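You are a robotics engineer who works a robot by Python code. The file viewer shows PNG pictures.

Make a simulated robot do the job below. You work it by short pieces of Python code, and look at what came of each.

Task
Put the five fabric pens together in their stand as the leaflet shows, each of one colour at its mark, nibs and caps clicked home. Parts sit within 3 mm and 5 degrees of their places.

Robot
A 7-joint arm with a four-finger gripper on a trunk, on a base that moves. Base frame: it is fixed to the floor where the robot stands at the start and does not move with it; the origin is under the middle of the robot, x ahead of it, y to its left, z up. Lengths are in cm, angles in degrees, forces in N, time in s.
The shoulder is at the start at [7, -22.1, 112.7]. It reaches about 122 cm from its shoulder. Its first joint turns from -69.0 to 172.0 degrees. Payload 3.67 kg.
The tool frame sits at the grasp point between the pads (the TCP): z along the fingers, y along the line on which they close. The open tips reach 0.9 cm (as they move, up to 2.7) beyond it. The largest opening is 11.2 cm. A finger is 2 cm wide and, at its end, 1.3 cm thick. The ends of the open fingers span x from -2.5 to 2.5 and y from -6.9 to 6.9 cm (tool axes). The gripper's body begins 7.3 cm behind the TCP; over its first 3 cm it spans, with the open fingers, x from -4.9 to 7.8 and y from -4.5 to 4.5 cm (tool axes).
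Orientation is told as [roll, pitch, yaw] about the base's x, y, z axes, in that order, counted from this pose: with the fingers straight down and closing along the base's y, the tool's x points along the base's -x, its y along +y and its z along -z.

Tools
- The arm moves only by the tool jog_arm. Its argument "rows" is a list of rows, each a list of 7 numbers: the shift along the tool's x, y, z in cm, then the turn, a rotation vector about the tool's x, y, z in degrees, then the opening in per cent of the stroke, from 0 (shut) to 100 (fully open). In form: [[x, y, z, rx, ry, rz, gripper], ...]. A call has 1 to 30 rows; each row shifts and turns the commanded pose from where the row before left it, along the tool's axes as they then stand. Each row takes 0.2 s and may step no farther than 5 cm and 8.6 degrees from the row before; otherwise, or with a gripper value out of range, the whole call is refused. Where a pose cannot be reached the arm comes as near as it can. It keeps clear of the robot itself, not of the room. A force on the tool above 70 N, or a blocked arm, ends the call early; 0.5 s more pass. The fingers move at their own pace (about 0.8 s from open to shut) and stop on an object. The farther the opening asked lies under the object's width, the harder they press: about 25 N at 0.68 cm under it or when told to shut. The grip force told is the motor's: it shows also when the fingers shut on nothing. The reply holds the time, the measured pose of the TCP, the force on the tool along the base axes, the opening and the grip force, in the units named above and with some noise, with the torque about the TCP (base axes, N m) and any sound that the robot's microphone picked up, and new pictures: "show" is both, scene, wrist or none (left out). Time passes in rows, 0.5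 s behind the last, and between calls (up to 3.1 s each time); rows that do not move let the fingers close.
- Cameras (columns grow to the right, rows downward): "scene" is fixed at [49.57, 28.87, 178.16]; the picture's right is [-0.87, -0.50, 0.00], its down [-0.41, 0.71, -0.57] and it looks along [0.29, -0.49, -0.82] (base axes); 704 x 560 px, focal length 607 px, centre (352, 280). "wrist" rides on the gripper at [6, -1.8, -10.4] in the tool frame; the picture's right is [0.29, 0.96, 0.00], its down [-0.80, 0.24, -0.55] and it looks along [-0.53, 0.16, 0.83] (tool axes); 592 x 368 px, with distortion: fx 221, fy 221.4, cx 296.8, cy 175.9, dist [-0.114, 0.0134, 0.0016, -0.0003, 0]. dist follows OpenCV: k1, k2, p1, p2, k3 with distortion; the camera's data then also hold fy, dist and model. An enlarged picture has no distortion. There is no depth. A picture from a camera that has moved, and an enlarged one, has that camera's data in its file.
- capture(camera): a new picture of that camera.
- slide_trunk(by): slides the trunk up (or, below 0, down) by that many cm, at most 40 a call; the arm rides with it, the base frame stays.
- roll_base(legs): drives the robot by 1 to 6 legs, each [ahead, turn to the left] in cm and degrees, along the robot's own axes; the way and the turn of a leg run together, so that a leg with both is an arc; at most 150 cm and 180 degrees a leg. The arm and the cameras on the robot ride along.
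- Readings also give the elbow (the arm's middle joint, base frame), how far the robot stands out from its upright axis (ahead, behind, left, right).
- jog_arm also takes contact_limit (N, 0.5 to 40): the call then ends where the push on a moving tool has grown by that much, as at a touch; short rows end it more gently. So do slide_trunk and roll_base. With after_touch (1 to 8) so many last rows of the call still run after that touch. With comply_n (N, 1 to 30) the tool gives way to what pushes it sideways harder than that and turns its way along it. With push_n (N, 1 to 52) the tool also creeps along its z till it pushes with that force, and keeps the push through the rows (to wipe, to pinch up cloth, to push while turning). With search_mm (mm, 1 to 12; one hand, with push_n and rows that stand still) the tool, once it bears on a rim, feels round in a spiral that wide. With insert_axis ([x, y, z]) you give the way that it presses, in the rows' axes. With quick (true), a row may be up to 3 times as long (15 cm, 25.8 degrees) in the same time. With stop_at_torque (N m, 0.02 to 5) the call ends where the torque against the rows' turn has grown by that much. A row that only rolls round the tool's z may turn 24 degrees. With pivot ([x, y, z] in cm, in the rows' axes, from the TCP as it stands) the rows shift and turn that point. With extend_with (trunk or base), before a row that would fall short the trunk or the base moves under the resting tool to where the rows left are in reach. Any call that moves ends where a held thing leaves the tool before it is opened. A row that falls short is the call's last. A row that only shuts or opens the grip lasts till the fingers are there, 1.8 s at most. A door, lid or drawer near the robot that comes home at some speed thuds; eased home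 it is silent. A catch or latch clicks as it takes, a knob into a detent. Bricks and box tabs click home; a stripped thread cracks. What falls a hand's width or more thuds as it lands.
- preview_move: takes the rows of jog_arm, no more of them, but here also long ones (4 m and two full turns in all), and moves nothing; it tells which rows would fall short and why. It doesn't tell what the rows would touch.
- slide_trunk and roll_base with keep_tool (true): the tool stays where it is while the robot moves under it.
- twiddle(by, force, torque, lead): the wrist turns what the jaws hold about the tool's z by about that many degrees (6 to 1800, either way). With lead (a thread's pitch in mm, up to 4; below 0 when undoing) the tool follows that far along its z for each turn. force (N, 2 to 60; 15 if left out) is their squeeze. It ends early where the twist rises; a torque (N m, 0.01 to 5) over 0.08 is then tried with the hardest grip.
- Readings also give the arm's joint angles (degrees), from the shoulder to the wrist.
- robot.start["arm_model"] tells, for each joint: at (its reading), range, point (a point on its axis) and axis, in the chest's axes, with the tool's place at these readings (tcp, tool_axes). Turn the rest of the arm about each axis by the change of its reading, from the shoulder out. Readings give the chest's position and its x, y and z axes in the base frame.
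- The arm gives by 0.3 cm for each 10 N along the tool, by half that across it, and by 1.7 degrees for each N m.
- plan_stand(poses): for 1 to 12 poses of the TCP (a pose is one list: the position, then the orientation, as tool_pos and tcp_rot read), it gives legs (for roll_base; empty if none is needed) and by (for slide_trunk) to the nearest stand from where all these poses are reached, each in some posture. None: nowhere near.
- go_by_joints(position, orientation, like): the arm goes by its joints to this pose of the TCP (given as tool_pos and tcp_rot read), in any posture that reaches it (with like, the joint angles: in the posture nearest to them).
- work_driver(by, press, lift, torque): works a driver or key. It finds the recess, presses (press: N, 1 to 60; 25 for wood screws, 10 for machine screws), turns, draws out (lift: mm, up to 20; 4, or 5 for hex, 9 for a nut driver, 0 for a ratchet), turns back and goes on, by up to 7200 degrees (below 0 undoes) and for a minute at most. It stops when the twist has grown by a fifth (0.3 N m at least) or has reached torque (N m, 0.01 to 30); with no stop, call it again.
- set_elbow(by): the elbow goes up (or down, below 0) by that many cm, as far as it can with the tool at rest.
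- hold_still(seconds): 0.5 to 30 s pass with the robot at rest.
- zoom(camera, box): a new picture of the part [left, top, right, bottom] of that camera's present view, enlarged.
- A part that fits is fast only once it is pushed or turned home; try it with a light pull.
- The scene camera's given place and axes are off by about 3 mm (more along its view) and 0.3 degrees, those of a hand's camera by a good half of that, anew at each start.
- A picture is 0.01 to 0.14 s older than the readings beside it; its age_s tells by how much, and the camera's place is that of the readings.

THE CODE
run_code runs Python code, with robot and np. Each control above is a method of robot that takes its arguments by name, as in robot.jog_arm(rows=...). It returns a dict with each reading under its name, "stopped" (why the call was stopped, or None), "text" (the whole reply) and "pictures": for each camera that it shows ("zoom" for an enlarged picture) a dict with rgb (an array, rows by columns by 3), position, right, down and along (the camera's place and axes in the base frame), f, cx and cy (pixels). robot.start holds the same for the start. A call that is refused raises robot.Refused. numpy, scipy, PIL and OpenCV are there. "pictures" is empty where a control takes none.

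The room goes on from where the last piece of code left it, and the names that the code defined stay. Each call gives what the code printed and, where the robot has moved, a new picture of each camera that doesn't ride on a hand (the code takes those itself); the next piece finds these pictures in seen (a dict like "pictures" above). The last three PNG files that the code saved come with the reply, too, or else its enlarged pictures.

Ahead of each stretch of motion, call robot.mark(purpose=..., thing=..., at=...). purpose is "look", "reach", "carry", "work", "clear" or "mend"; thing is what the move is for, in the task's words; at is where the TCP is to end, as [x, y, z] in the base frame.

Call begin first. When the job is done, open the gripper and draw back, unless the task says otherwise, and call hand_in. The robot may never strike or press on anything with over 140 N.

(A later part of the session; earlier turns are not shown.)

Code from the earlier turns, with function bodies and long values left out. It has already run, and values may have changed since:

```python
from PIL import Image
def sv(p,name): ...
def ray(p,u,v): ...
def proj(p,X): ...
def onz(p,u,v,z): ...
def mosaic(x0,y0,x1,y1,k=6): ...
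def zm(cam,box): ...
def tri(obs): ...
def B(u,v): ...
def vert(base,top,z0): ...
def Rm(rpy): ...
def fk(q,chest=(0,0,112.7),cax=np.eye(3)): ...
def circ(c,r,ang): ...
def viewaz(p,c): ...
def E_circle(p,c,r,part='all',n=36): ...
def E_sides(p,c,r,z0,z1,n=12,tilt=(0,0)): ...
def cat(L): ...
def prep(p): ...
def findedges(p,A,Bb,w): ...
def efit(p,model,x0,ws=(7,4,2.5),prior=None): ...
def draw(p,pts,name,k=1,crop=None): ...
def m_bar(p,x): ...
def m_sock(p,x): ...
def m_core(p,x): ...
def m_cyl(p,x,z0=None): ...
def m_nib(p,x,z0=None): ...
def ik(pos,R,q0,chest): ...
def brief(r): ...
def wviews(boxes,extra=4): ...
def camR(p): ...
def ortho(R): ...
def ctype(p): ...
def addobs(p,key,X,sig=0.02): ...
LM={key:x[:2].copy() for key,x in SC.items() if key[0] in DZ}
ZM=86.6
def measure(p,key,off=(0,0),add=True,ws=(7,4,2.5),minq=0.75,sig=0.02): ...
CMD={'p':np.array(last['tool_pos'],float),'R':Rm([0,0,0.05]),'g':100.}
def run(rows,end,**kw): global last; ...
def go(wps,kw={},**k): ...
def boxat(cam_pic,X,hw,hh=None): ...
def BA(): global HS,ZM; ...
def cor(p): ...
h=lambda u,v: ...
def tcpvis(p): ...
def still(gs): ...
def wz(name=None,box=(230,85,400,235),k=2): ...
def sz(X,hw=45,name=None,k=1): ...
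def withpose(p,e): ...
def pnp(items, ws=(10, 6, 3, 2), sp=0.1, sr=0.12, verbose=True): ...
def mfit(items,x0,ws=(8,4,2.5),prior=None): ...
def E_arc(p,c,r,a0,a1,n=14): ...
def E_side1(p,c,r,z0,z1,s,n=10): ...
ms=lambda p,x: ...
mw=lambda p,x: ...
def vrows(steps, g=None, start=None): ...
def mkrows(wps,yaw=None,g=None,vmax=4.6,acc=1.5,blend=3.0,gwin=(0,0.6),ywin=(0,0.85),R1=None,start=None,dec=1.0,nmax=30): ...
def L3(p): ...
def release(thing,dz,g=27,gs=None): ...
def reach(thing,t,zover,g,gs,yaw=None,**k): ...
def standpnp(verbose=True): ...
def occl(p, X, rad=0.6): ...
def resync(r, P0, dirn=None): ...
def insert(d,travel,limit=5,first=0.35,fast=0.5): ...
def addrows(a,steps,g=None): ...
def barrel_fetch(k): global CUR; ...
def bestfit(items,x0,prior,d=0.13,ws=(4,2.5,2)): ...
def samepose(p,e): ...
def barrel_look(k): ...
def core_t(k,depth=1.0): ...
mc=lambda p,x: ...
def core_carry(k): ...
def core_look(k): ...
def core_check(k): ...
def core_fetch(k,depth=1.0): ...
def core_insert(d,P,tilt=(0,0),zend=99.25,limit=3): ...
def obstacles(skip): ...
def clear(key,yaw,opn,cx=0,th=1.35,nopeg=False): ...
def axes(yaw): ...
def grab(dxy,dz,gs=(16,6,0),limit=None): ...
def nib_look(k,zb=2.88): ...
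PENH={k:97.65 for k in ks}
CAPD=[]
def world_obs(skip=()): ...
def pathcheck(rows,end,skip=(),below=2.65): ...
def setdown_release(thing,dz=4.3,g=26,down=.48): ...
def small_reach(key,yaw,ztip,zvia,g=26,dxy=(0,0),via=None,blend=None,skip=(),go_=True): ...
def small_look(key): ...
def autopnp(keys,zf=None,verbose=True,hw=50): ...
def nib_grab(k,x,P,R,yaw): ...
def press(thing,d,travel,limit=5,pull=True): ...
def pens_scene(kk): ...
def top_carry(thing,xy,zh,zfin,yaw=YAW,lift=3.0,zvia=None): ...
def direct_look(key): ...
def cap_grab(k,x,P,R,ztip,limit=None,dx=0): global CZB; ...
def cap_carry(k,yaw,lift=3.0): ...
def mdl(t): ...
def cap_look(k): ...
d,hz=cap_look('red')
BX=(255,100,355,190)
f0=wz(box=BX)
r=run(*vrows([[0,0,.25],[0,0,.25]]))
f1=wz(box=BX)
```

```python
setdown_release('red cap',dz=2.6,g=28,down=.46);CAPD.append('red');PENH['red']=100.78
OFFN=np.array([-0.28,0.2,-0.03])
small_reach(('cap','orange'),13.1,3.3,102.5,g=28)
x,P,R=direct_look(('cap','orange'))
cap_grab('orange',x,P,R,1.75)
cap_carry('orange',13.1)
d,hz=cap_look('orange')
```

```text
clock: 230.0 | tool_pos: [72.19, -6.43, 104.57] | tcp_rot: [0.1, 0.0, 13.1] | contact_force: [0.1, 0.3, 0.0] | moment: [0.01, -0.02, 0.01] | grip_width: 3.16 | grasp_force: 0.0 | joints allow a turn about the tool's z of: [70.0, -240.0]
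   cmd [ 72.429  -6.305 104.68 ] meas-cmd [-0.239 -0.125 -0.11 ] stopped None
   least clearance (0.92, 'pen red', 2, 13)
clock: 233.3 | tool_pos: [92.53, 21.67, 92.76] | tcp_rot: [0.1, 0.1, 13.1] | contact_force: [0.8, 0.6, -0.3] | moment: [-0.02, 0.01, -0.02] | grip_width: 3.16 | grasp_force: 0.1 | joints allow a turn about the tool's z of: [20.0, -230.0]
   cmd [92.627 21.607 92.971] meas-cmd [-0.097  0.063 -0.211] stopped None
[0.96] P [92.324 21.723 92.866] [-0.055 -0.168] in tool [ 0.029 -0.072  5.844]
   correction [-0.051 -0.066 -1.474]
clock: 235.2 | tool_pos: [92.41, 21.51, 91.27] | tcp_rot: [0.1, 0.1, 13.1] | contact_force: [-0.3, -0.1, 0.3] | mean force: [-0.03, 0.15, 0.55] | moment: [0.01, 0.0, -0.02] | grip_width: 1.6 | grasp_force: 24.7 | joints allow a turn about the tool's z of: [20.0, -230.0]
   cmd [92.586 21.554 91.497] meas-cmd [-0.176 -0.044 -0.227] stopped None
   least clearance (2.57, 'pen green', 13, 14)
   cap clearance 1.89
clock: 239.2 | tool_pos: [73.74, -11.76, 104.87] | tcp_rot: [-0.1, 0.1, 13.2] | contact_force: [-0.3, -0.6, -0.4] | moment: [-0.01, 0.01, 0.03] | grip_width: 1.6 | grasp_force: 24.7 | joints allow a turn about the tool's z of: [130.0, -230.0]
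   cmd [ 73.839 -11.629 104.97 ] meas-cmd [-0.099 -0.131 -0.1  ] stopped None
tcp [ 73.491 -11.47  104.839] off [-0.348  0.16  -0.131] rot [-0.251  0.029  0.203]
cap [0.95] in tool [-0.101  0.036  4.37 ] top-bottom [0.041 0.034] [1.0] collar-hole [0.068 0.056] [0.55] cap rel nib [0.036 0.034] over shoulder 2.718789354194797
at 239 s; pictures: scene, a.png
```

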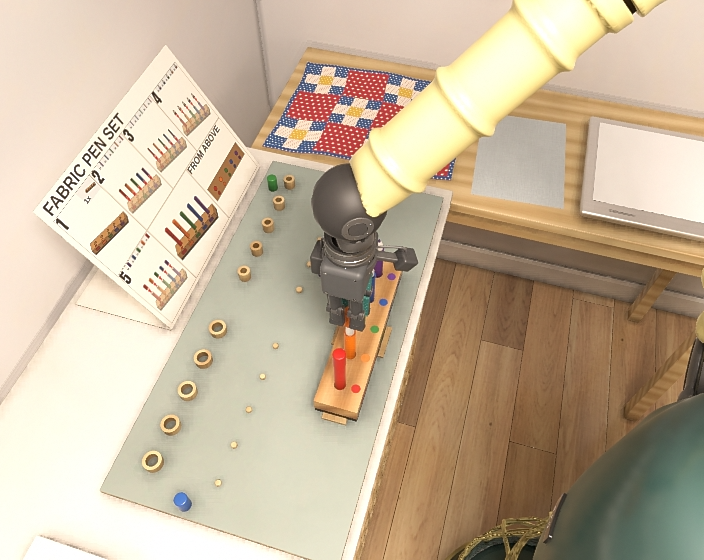

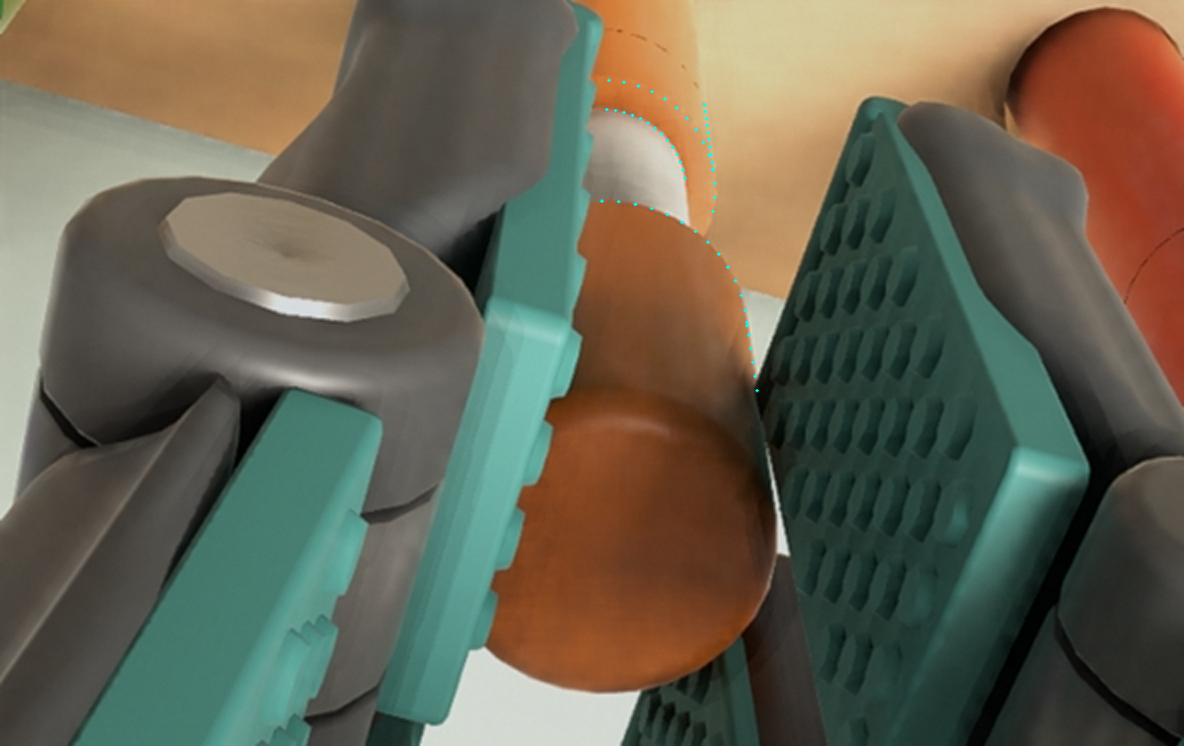

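```python
def press_cap(k,d,travel,limit=15):
    robot.mark(purpose='work',thing=k+' cap',at=L3(CMD['p']-[0,0,travel]))
    rem=travel-.3-.35;n=int(np.ceil(rem/.42))
    steps=[[d[0],d[1],-.3]]+[[0,0,-rem/n]]*n+[[0,0,-.2],[0,0,-.15]]+[[0,0,-.13]]*6
    z0=CMD['p'][2]
    r=run(*vrows(steps),contact_limit=limit);resync(r,None);print('   went',round(z0-r['tool_pos'][2],2),'of',round(travel,2))
    ok='snap' in r['text'];f0=wz(box=BX)
    if ok and r['stopped']: run(*vrows([[0,0,.25],[0,0,.25]]))
    f1=wz(box=BX);Image.fromarray(np.hstack([f0['rgb'],f1['rgb']])).save('a.png')
    return ok
print(press_cap('orange',d*.8,hz+.05))
```

```text
clock: 242.8 | tool_pos: [73.54, -11.63, 102.09] | tcp_rot: [-0.1, 0.1, 13.2] | contact_force: [-0.8, 0.0, 2.3] | moment: [-0.04, 0.03, 0.01] | grip_width: 1.6 | grasp_force: 24.4 | joints allow a turn about the tool's z of: [140.0, -230.0] | heard: snap | stopped in row 15: the force on the tool changed by as much as was asked; the commanded pose now lies on the row's line, as far along as the tool got
   cmd [ 73.81  -11.657 101.421] meas-cmd [-0.27   0.027  0.669] stopped stopped in row 15: the force on the tool changed by as much as was asked; the commanded pose now lies on the row's line, as far along as the tool got
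   went 2.88 of 2.77
clock: 243.5 | tool_pos: [73.49, -11.79, 102.42] | tcp_rot: [-0.1, 0.1, 13.2] | contact_force: [0.5, 0.7, -0.8] | moment: [0.03, 0.0, -0.01] | grip_width: 1.6 | grasp_force: 24.9 | joints allow a turn about the tool's z of: [140.0, -230.0]
   cmd [ 73.81  -11.657 102.57 ] meas-cmd [-0.32  -0.133 -0.15 ] stopped None
True
at 244 s; pictures: scene, a.png
```

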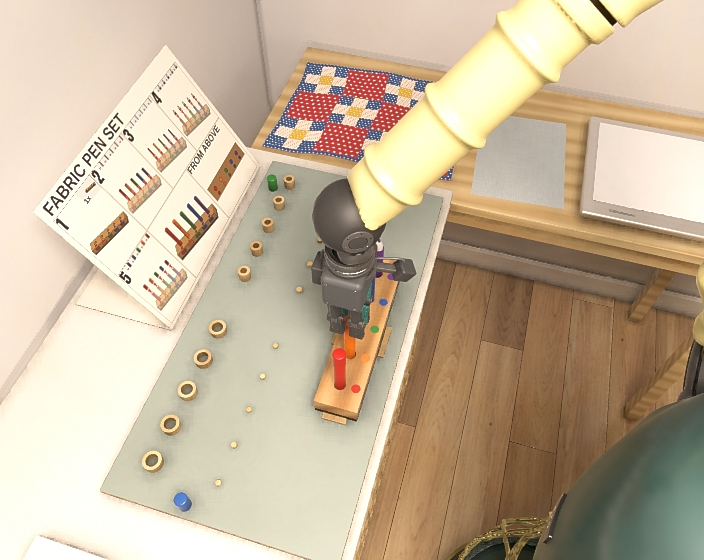

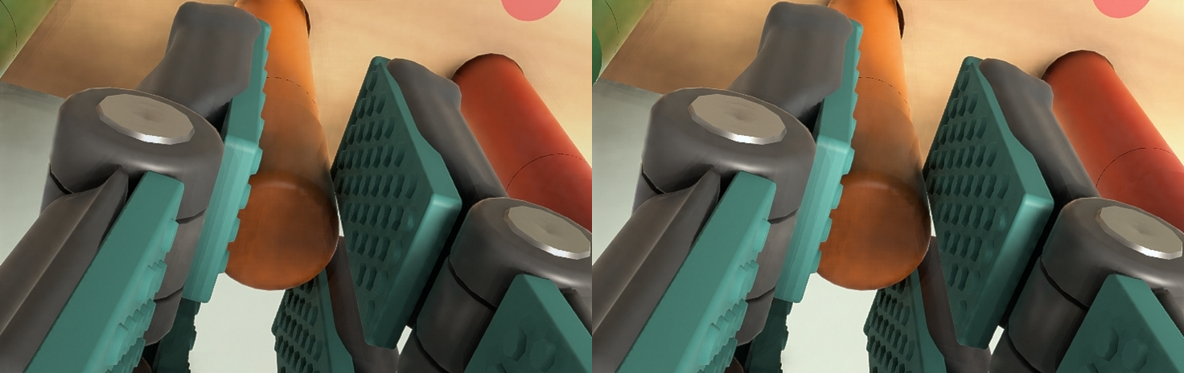

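```python
CMD['p'][2]-=0.1
setdown_release('orange cap',dz=2.7,g=28,down=.44);CAPD.append('orange');PENH['orange']=100.78
OFFN=np.array([-0.3,0.2,-0.03]);OFFS=np.array([-0.3,0.15,0.0])
small_reach(('cap','blue'),13.1,3.2,104,g=28)
x,P,R=direct_look(('cap','blue'))
cap_grab('blue',x,P,R,1.7)
cap_carry('blue',13.1)
d,hz=cap_look('blue')
```

```text
clock: 245.8 | tool_pos: [73.53, -11.55, 104.72] | tcp_rot: [0.0, 0.1, 13.2] | contact_force: [0.6, -0.1, -1.0] | moment: [0.01, 0.02, -0.01] | grip_width: 3.13 | grasp_force: 0.0 | joints allow a turn about the tool's z of: [130.0, -230.0]
   cmd [ 73.81  -11.657 104.73 ] meas-cmd [-0.28   0.107 -0.01 ] stopped None
   least clearance (1.11, 'pen red', 3, 13)
clock: 248.9 | tool_pos: [82.78, 20.15, 92.85] | tcp_rot: [-0.1, 0.1, 13.2] | contact_force: [1.4, 0.9, 0.7] | moment: [-0.01, -0.01, 0.01] | grip_width: 3.13 | grasp_force: 0.0 | joints allow a turn about the tool's z of: [10.0, -240.0]
   cmd [83.085 20.066 92.871] meas-cmd [-0.305  0.084 -0.021] stopped None
[0.96] P [82.686 20.357 92.861] [-0.027 -0.064] in tool [-0.035 -0.15   5.84 ]
   correction [ 0.036 -0.13  -1.519]
clock: 250.9 | tool_pos: [82.95, 19.91, 91.41] | tcp_rot: [0.0, 0.2, 13.1] | contact_force: [-1.0, 0.1, -0.1] | mean force: [-0.04, -0.18, 0.21] | moment: [0.04, -0.01, -0.01] | grip_width: 1.63 | grasp_force: 24.5 | joints allow a turn about the tool's z of: [10.0, -240.0]
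   cmd [83.114 19.962 91.352] meas-cmd [-0.164 -0.052  0.058] stopped None
   least clearance (2.52, 'pen purple', 14, 15)
   cap clearance 2.01
clock: 255.0 | tool_pos: [76.25, -22.6, 104.86] | tcp_rot: [0.0, 0.2, 13.1] | contact_force: [0.8, 0.1, 0.7] | moment: [0.02, 0.02, 0.02] | grip_width: 1.63 | grasp_force: 25.0 | joints allow a turn about the tool's z of: [170.0, -220.0]
   cmd [ 76.425 -22.606 104.92 ] meas-cmd [-0.175  0.006 -0.06 ] stopped None
tcp [ 76.189 -22.37  104.929] off [-0.236  0.236  0.009] rot [-0.2    0.13   0.177]
cap [1.0] in tool [-0.038  0.006  4.32 ] top-bottom [0.014 0.015] [0.93] collar-hole [ 0.023 -0.057] [0.84] cap rel nib [0.074 0.096] over shoulder 2.8585556282401683
at 255 s; pictures: scene, a.png
```

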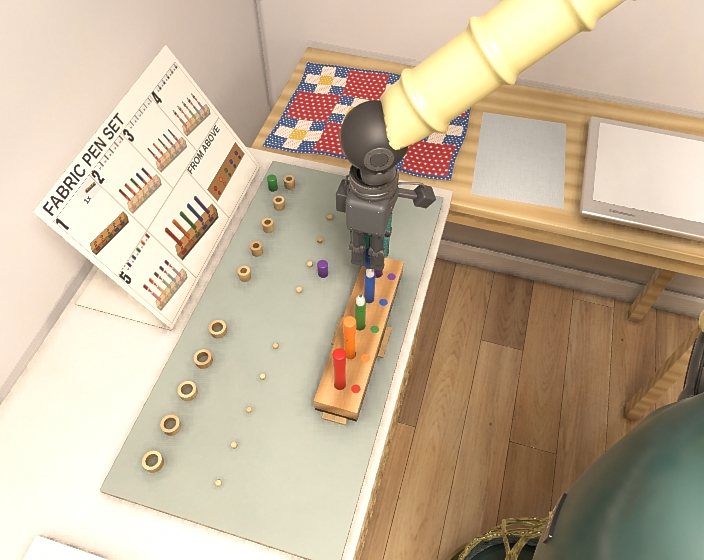

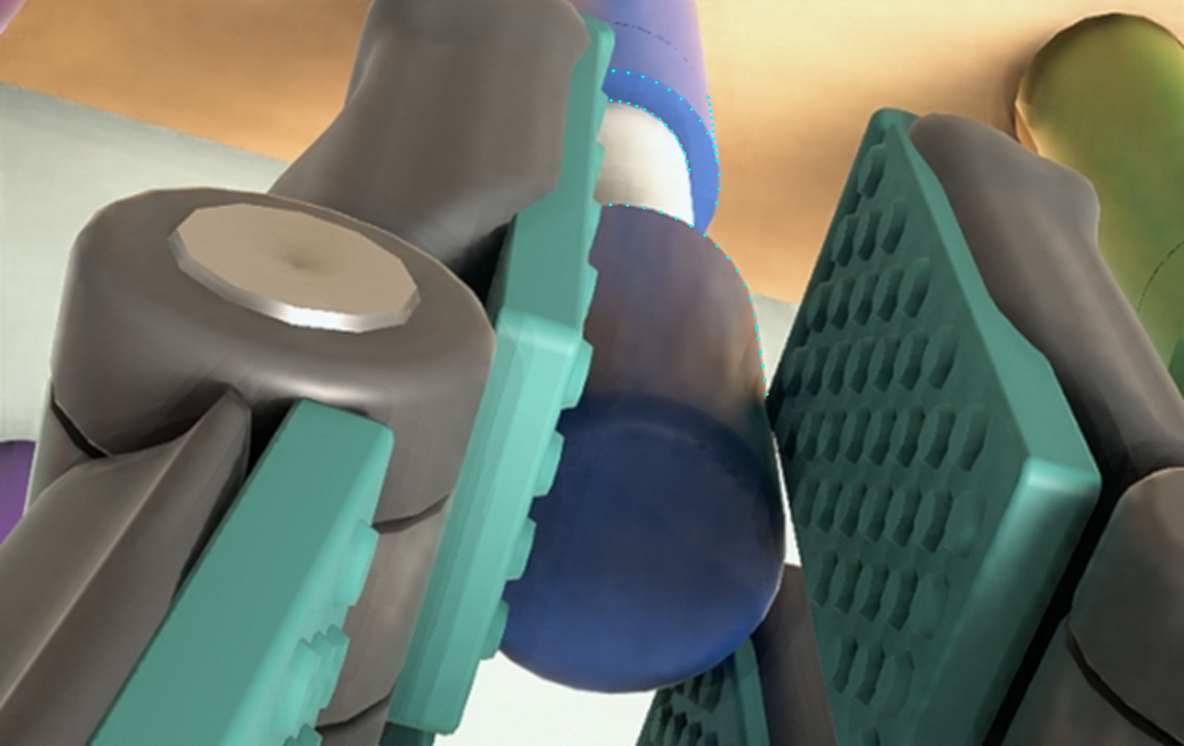

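```python
print(press_cap('blue',d*.8,hz+.05))
```

```text
clock: 258.2 | tool_pos: [76.26, -22.68, 102.17] | tcp_rot: [0.0, 0.1, 13.1] | contact_force: [-0.7, 0.2, 2.1] | moment: [-0.04, 0.01, -0.03] | grip_width: 1.63 | grasp_force: 24.5 | joints allow a turn about the tool's z of: [170.0, -220.0] | heard: snap | stopped in row 14: the force on the tool changed by as much as was asked; the commanded pose now lies on the row's line, as far along as the tool got
   cmd [ 76.365 -22.683 101.231] meas-cmd [-0.105  0.003  0.939] stopped stopped in row 14: the force on the tool changed by as much as was asked; the commanded pose now lies on the row's line, as far along as the tool got
   went 2.75 of 2.91
clock: 258.9 | tool_pos: [76.19, -22.66, 102.51] | tcp_rot: [0.0, 0.1, 13.2] | contact_force: [-0.1, -0.1, 0.3] | moment: [0.04, -0.01, 0.01] | grip_width: 1.63 | grasp_force: 24.7 | joints allow a turn about the tool's z of: [170.0, -220.0]
   cmd [ 76.365 -22.683 102.65 ] meas-cmd [-0.175  0.023 -0.14 ] stopped None
True
at 259 s; pictures: scene, a.png
```

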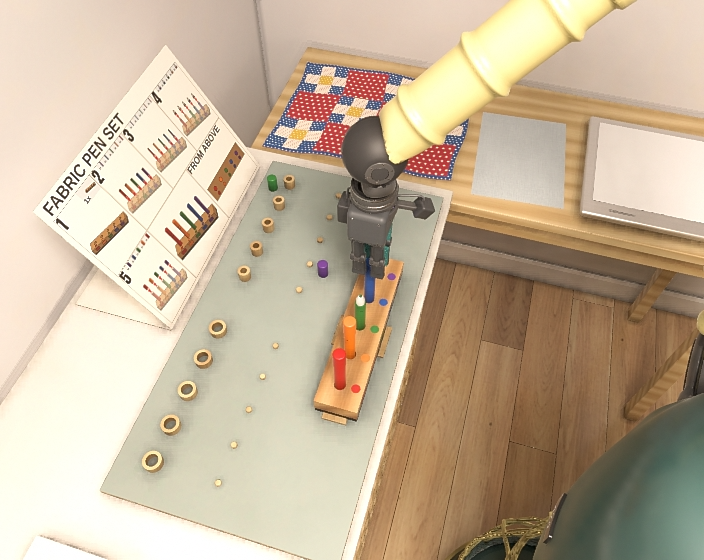

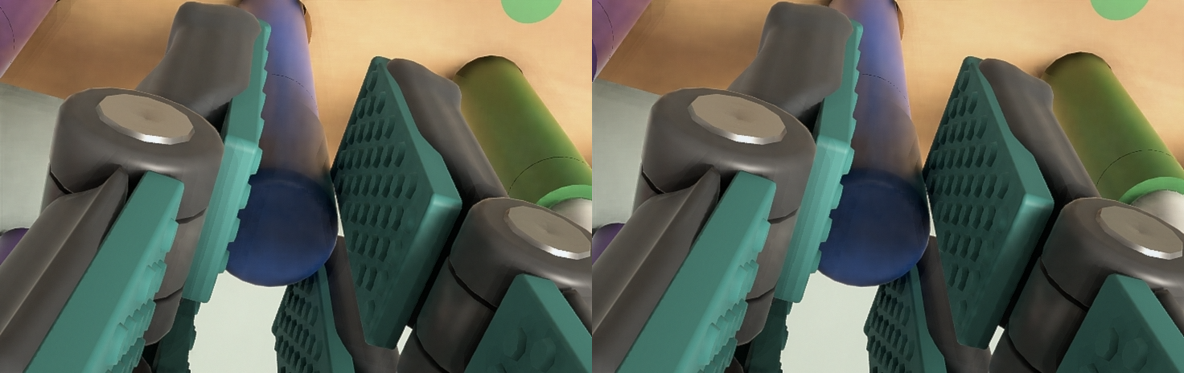

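```python
CMD['p'][2]-=0.1
setdown_release('blue cap',dz=2.7,g=28,down=.44);CAPD.append('blue');PENH['blue']=100.78
small_reach(('cap','purple'),42,3.2,104.5,g=28,blend=[(6,5)])
x,P,R=direct_look(('cap','purple'))
cap_grab('purple',x,P,R,1.7)
cap_carry('purple',42)
d,hz=cap_look('purple')
```

```text
clock: 261.1 | tool_pos: [76.1, -22.76, 104.79] | tcp_rot: [0.0, 0.1, 13.1] | contact_force: [0.3, 0.1, -0.3] | moment: [0.0, -0.01, -0.04] | grip_width: 3.14 | grasp_force: 0.1 | joints allow a turn about the tool's z of: [170.0, -220.0]
   cmd [ 76.365 -22.683 104.81 ] meas-cmd [-0.265 -0.077 -0.02 ] stopped None
   least clearance (0.42, 'pen purple', 8, 9)
clock: 263.4 | tool_pos: [87.31, -25.39, 92.93] | tcp_rot: [0.1, -0.1, 42.1] | contact_force: [-0.3, 0.3, 0.0] | moment: [-0.04, 0.01, -0.04] | grip_width: 3.14 | grasp_force: 0.1 | joints allow a turn about the tool's z of: [230.0, -180.0]
   cmd [ 87.491 -25.295  92.871] meas-cmd [-0.181 -0.095  0.059] stopped None
[0.92] P [ 87.143 -25.229  92.901] [-0.04  -0.057] in tool [-0.053  0.06   5.879]
   correction [-0.034  0.074 -1.559]
clock: 265.4 | tool_pos: [87.24, -25.4, 91.37] | tcp_rot: [0.2, -0.1, 42.1] | contact_force: [0.7, 1.0, 0.7] | mean force: [-0.16, -0.17, 0.64] | moment: [0.0, 0.04, 0.03] | grip_width: 1.59 | grasp_force: 24.0 | joints allow a turn about the tool's z of: [230.0, -180.0]
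   cmd [ 87.463 -25.236  91.312] meas-cmd [-0.223 -0.164  0.058] stopped None
   least clearance (2.03, 'pen purple', 0, 8)
   cap clearance 1.89
clock: 268.2 | tool_pos: [77.67, -28.11, 104.95] | tcp_rot: [0.2, 0.0, 42.1] | contact_force: [0.1, 0.0, -1.0] | moment: [0.03, -0.05, -0.01] | grip_width: 1.59 | grasp_force: 24.0 | joints allow a turn about the tool's z of: [220.0, -180.0]
   cmd [ 77.743 -27.961 104.92 ] meas-cmd [-0.073 -0.149  0.03 ] stopped None
tcp [ 77.482 -27.88  104.94 ] off [-0.261  0.081  0.02 ] rot [0.044 0.075 0.167]
cap [0.95] in tool [-0.054  0.003  4.32 ] top-bottom [0.015 0.038] [0.93] collar-hole [ 0.047 -0.059] [0.79] cap rel nib [0.027 0.084] over shoulder 2.870159302616287
at 268 s; pictures: scene, a.png
```

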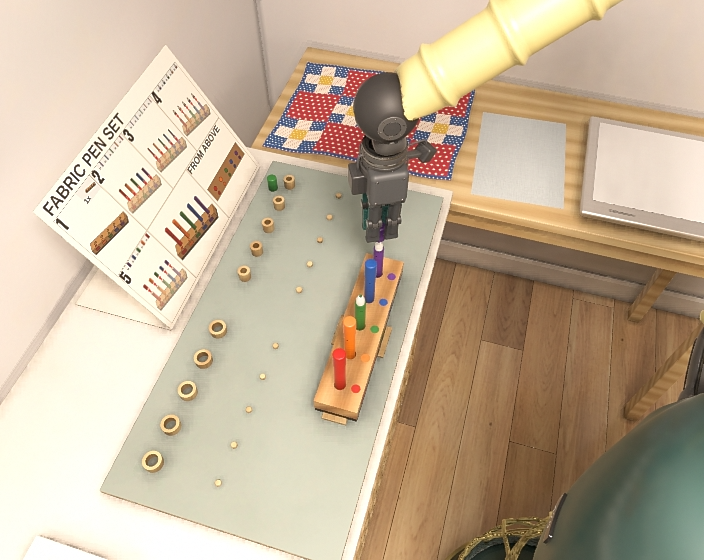

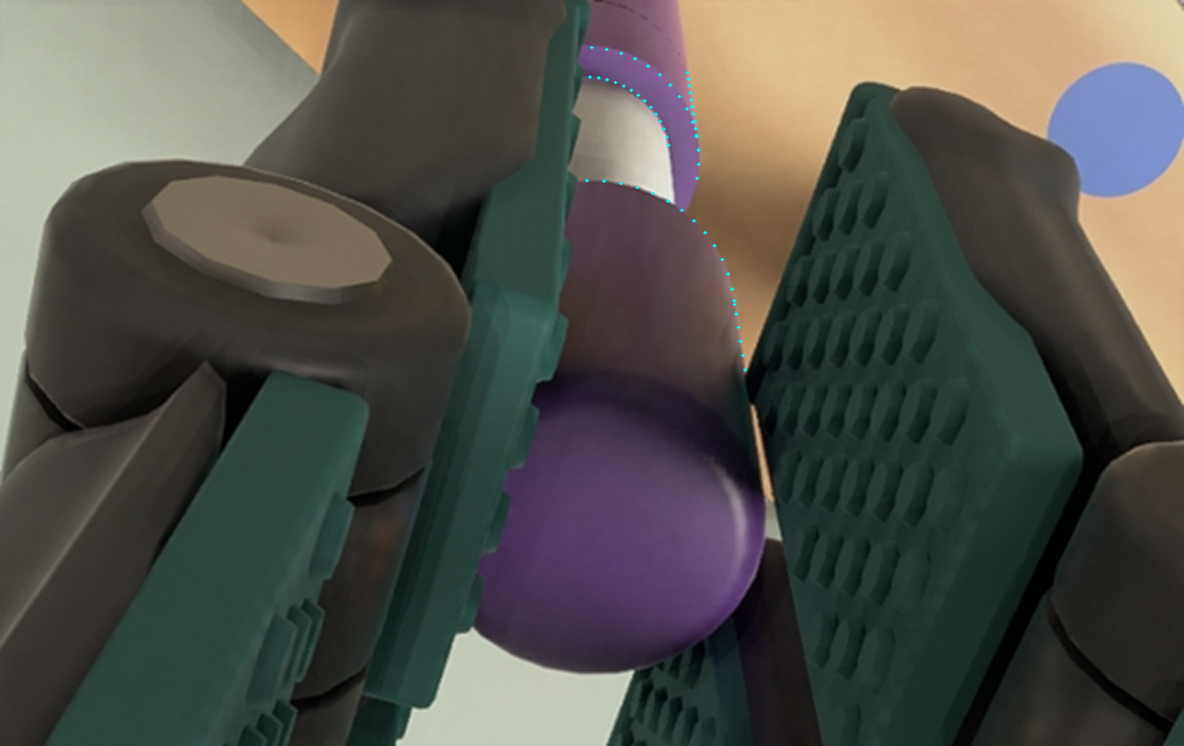

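```python
print(press_cap('purple',d*.6,hz))
```

```text
clock: 271.6 | tool_pos: [77.68, -27.99, 102.07] | tcp_rot: [0.0, 0.0, 42.1] | contact_force: [-0.4, -1.3, 2.0] | moment: [-0.01, -0.03, 0.02] | grip_width: 1.59 | grasp_force: 24.6 | joints allow a turn about the tool's z of: [220.0, -180.0] | heard: snap | stopped in row 15: the force on the tool changed by as much as was asked; the commanded pose now lies on the row's line, as far along as the tool got
   cmd [ 77.727 -28.011 101.27 ] meas-cmd [-0.047  0.021  0.8  ] stopped stopped in row 15: the force on the tool changed by as much as was asked; the commanded pose now lies on the row's line, as far along as the tool got
   went 2.85 of 2.87
clock: 272.2 | tool_pos: [77.5, -28.13, 102.52] | tcp_rot: [0.1, 0.0, 42.1] | contact_force: [0.3, 0.0, -0.3] | moment: [-0.01, 0.0, 0.01] | grip_width: 1.59 | grasp_force: 23.8 | joints allow a turn about the tool's z of: [220.0, -180.0]
   cmd [ 77.727 -28.011 102.55 ] meas-cmd [-0.227 -0.119 -0.03 ] stopped None
True
at 272 s; pictures: scene, a.png
```

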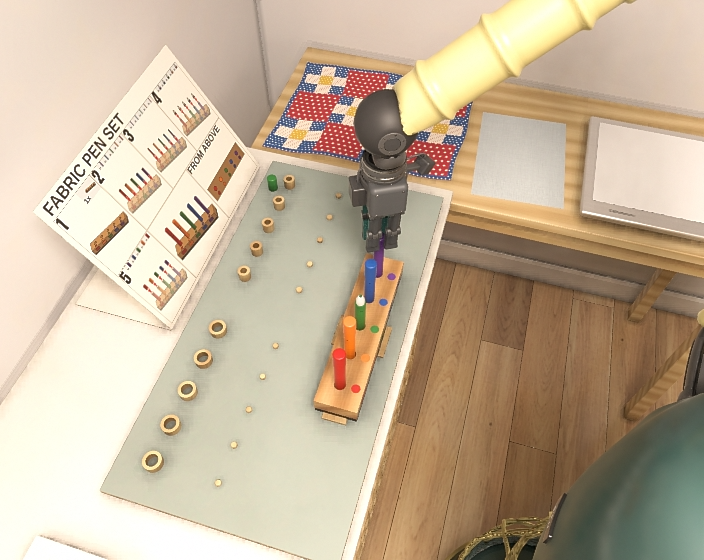

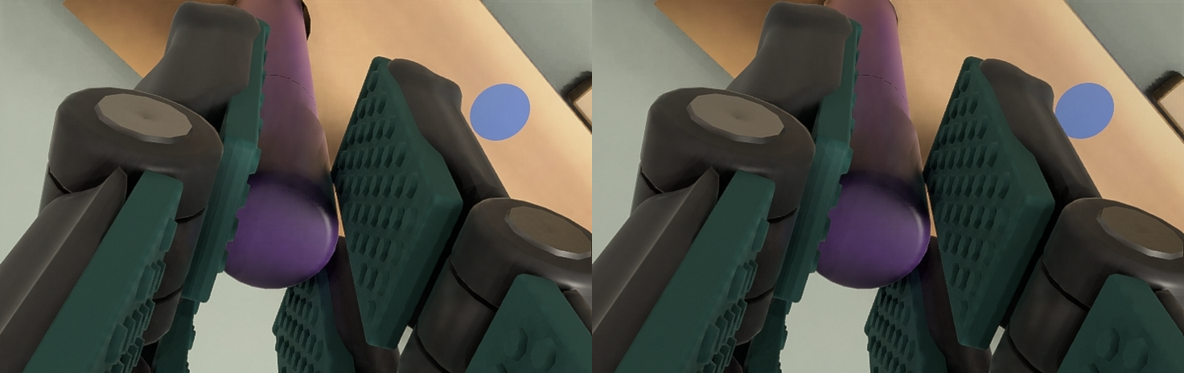

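```python
s=sz(np.r_[LM['cap','green'],ZM+1.5],40);prep(s);s=cor(s);x,q=mfit([(s,mdl('cap'))],LM['cap','green'],ws=(5,3,2));print(x,q,x-LM['cap','green']);LM['cap','green']=x
setdown_release('purple cap',dz=2.7,g=28,down=.46);CAPD.append('purple');PENH['purple']=100.78
OFFN=np.array([-0.25,0.15,0.0])
small_reach(('cap','green'),42,3.2,101.5,g=28)
x,P,R=small_look(('cap','green'))
x2,P2,R2=direct_look(('cap','green'))
print('socket in tool',R.T@(np.r_[LM['csock','orange'],ZM+2]-P))
fw=wz('b.png');s=sz(np.r_[LM['cap','green'],ZM+4],55,'c.png')
```

```text
[107.445 -38.302] [0.88] [0.021 0.019]
clock: 274.3 | tool_pos: [77.51, -28.16, 104.92] | tcp_rot: [0.2, -0.2, 42.1] | contact_force: [0.2, 0.9, 0.3] | moment: [0.02, 0.0, 0.03] | grip_width: 3.16 | grasp_force: 0.1 | joints allow a turn about the tool's z of: [210.0, -180.0]
   cmd [ 77.727 -28.011 104.79 ] meas-cmd [-0.217 -0.149  0.13 ] stopped None
   least clearance (0.87, 'pen purple', 2, 12)
clock: 277.5 | tool_pos: [107.58, -38.61, 92.93] | tcp_rot: [0.2, 0.0, 42.1] | contact_force: [-0.1, -0.4, 0.2] | moment: [-0.02, 0.02, 0.0] | grip_width: 3.16 | grasp_force: 0.2 | joints allow a turn about the tool's z of: [250.0, -150.0]
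   cmd [107.695 -38.452  92.841] meas-cmd [-0.115 -0.158  0.089] stopped None
['csock:ora', 'cap:gre', 'peg:1', 'peg:2', 'peg:3', 'peg:4']
pnp e [-0.108  0.066  0.064  0.055  0.105  0.042] med 0.46 inl 153 / 198 | tcp [107.502 -38.345  92.941] off [-0.192  0.107  0.1  ] rot err [0.045 0.151 0.131]
[0.88] [-0.002 -0.015] in tool [0.017 0.047 5.92 ]
[0.79] P [107.388 -38.37   92.886] [-0.118 -0.062] in tool [0.042 0.04  5.864]
socket in tool [3.461 0.084 3.925]
at 277 s; pictures: scene, a.png, b.png, c.png
```

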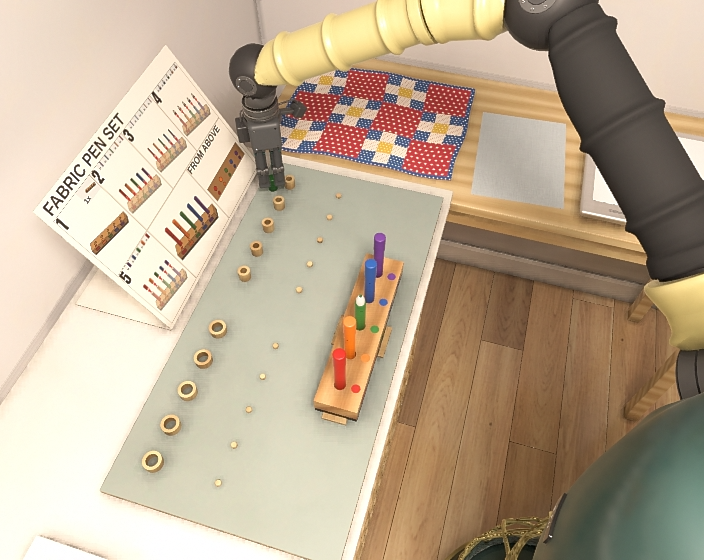

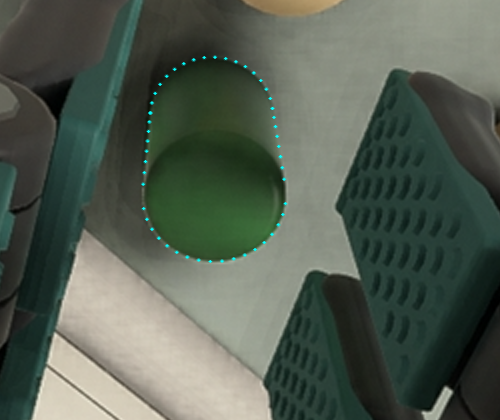

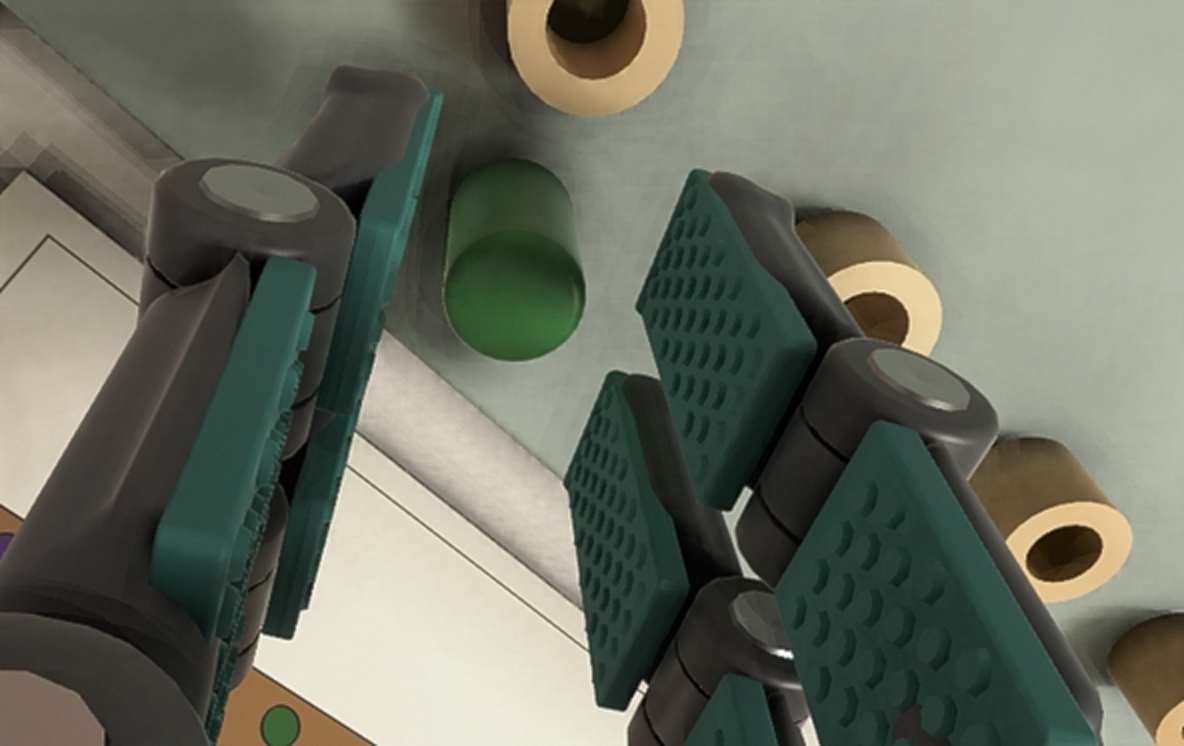

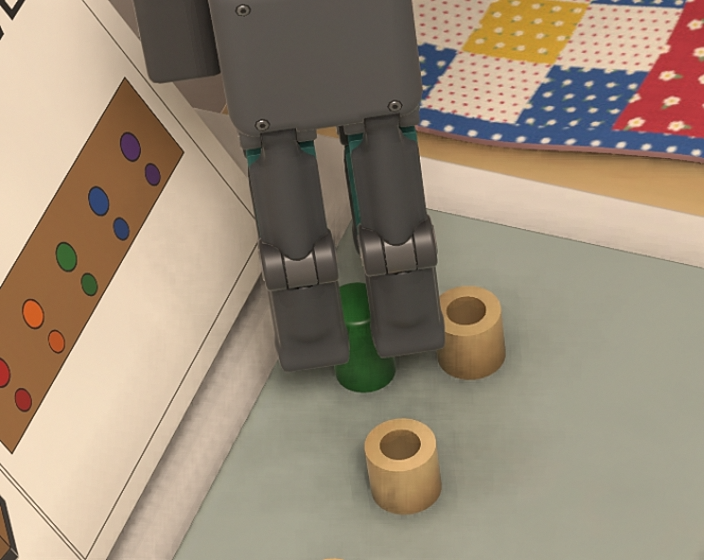

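```python
cap_grab('green',x,P,R,2.0,dx=.04)
OFFS=np.array([-0.24,0.1,0.03])
cap_carry('green',42,lift=3.5)
d,hz=cap_look('green')
```

```text
correction [-0.054  0.046 -1.3  ]
clock: 279.6 | tool_pos: [107.47, -38.51, 91.63] | tcp_rot: [0.1, -0.1, 42.1] | contact_force: [-1.3, 0.2, -0.1] | mean force: [0.03, -0.03, 0.05] | moment: [0.04, 0.0, 0.02] | grip_width: 1.66 | grasp_force: 14.8 | joints allow a turn about the tool's z of: [260.0, -150.0]
   cmd [107.652 -38.415  91.542] meas-cmd [-0.182 -0.095  0.088] stopped None
   least clearance (2.16, 'pen blue', 12, 13)
   cap clearance 1.89
clock: 283.4 | tool_pos: [74.71, -17.08, 105.17] | tcp_rot: [0.1, 0.0, 42.1] | contact_force: [1.0, 0.0, 0.9] | moment: [-0.03, -0.03, 0.02] | grip_width: 1.66 | grasp_force: 15.9 | joints allow a turn about the tool's z of: [180.0, -200.0]
   cmd [ 74.988 -17.056 105.19 ] meas-cmd [-0.278 -0.024 -0.02 ] stopped None
tcp [ 74.563 -16.919 105.161] off [-0.425  0.136 -0.029] rot [-0.113 -0.008  0.188]
cap [0.95] in tool [-0.143  0.012  4.62 ] top-bottom [0.005 0.064] [0.93] collar-hole [-0.026  0.051] [0.84] cap rel nib [-0.109  0.091] over shoulder 2.791141104643927
at 283 s; pictures: scene, a.png
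```

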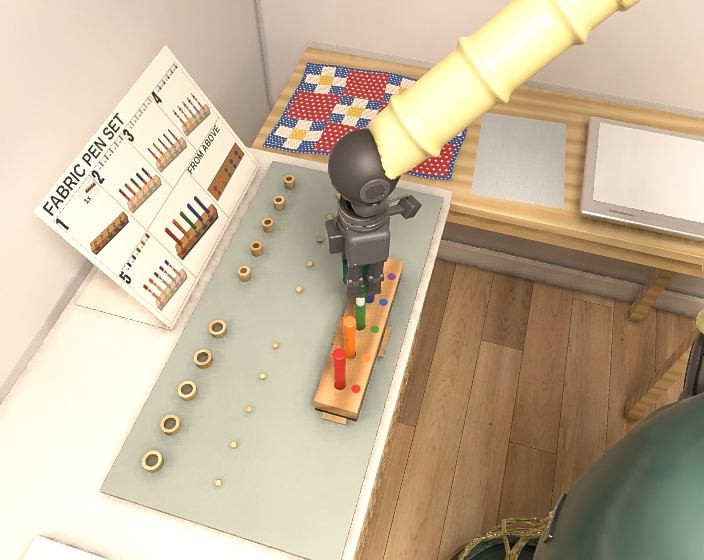

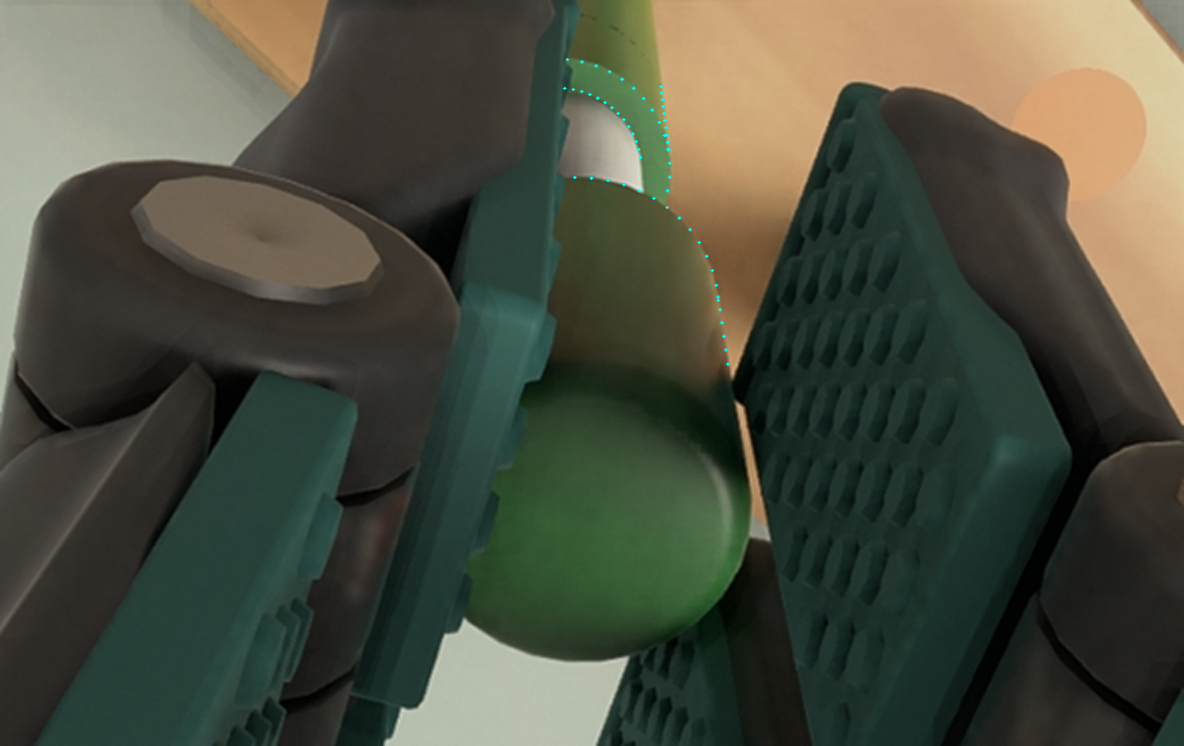

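```python
print(press_cap('green',np.array([.11,-.055]),hz+.05))
```

```text
clock: 287.0 | tool_pos: [74.8, -17.11, 102.16] | tcp_rot: [0.1, -0.1, 42.1] | contact_force: [-0.2, 0.5, 1.5] | moment: [-0.02, 0.01, 0.03] | grip_width: 1.66 | grasp_force: 15.6 | joints allow a turn about the tool's z of: [180.0, -200.0] | heard: snap | stopped in row 15: the force on the tool changed by as much as was asked; the commanded pose now lies on the row's line, as far along as the tool got
   cmd [ 75.098 -17.111 101.569] meas-cmd [-0.298  0.001  0.591] stopped stopped in row 15: the force on the tool changed by as much as was asked; the commanded pose now lies on the row's line, as far along as the tool got
   went 3.03 of 2.84
clock: 287.8 | tool_pos: [74.77, -17.16, 102.68] | tcp_rot: [0.1, -0.1, 42.1] | contact_force: [0.3, 0.3, -0.7] | moment: [-0.01, 0.0, 0.01] | grip_width: 1.66 | grasp_force: 15.6 | joints allow a turn about the tool's z of: [180.0, -200.0]
   cmd [ 75.098 -17.111 102.64 ] meas-cmd [-0.328 -0.049  0.04 ] stopped None
True
at 288 s; pictures: scene, a.png
```

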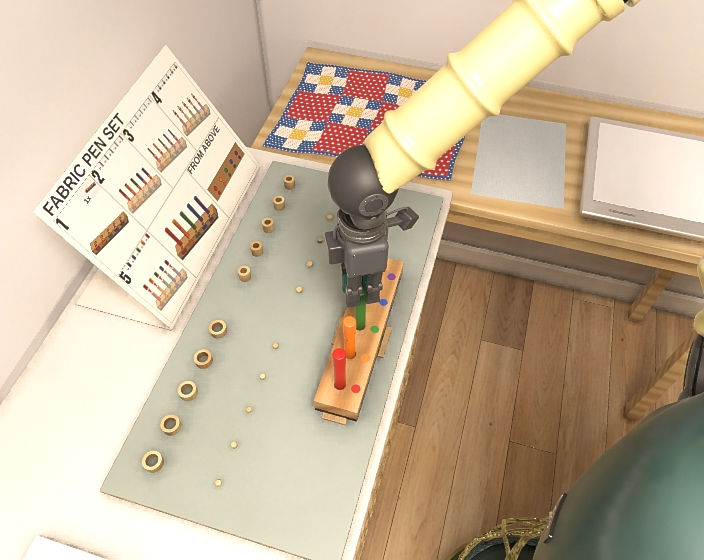

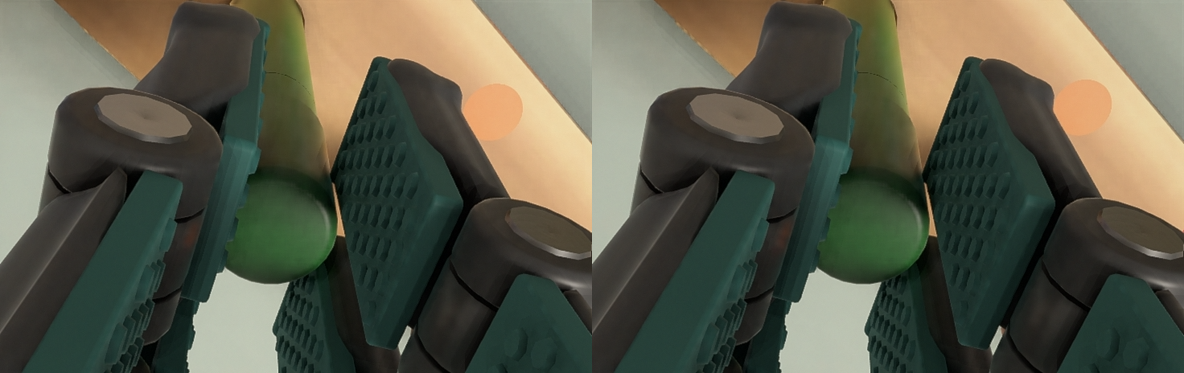

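```python
CAPD.append('green');PENH['green']=100.78
fin=np.array([72,-36,116.])
robot.mark(purpose='clear',thing='green cap',at=L3(fin))
r1,e1=vrows([[0,0,-.31],[0,0,-.19],[0,0,0]]);st=dict(e1);st['g']=28
rows,end=mkrows([e1['p']+[0,0,10],fin],start=st,g=100,gwin=(0.4,1.0),blend=[(5,8)])
print(pathcheck(rows,end,skip=(('pen','green'),)))
r=run(r1+still([18,28])+rows,end)
s=sz(np.r_[LM['hole','green'],ZM+8],105,'a.png',k=2)
w=robot.capture(camera='wrist')['pictures']['wrist'];draw(w,[],'b.png',k=2)
```

```text
least clearance (0.72, 'pen blue', 1, 10)
0.72
clock: 291.6 | tool_pos: [71.77, -36.09, 116.13] | tcp_rot: [0.2, -0.1, 42.1] | contact_force: [0.1, -0.3, -0.5] | moment: [0.02, -0.03, 0.02] | grip_width: 11.2 | grasp_force: 0.0 | joints allow a turn about the tool's z of: [170.0, -180.0]
   cmd [ 72. -36. 116.] meas-cmd [-0.23 -0.09  0.13] stopped None
at 292 s; pictures: scene, a.png, b.png
```

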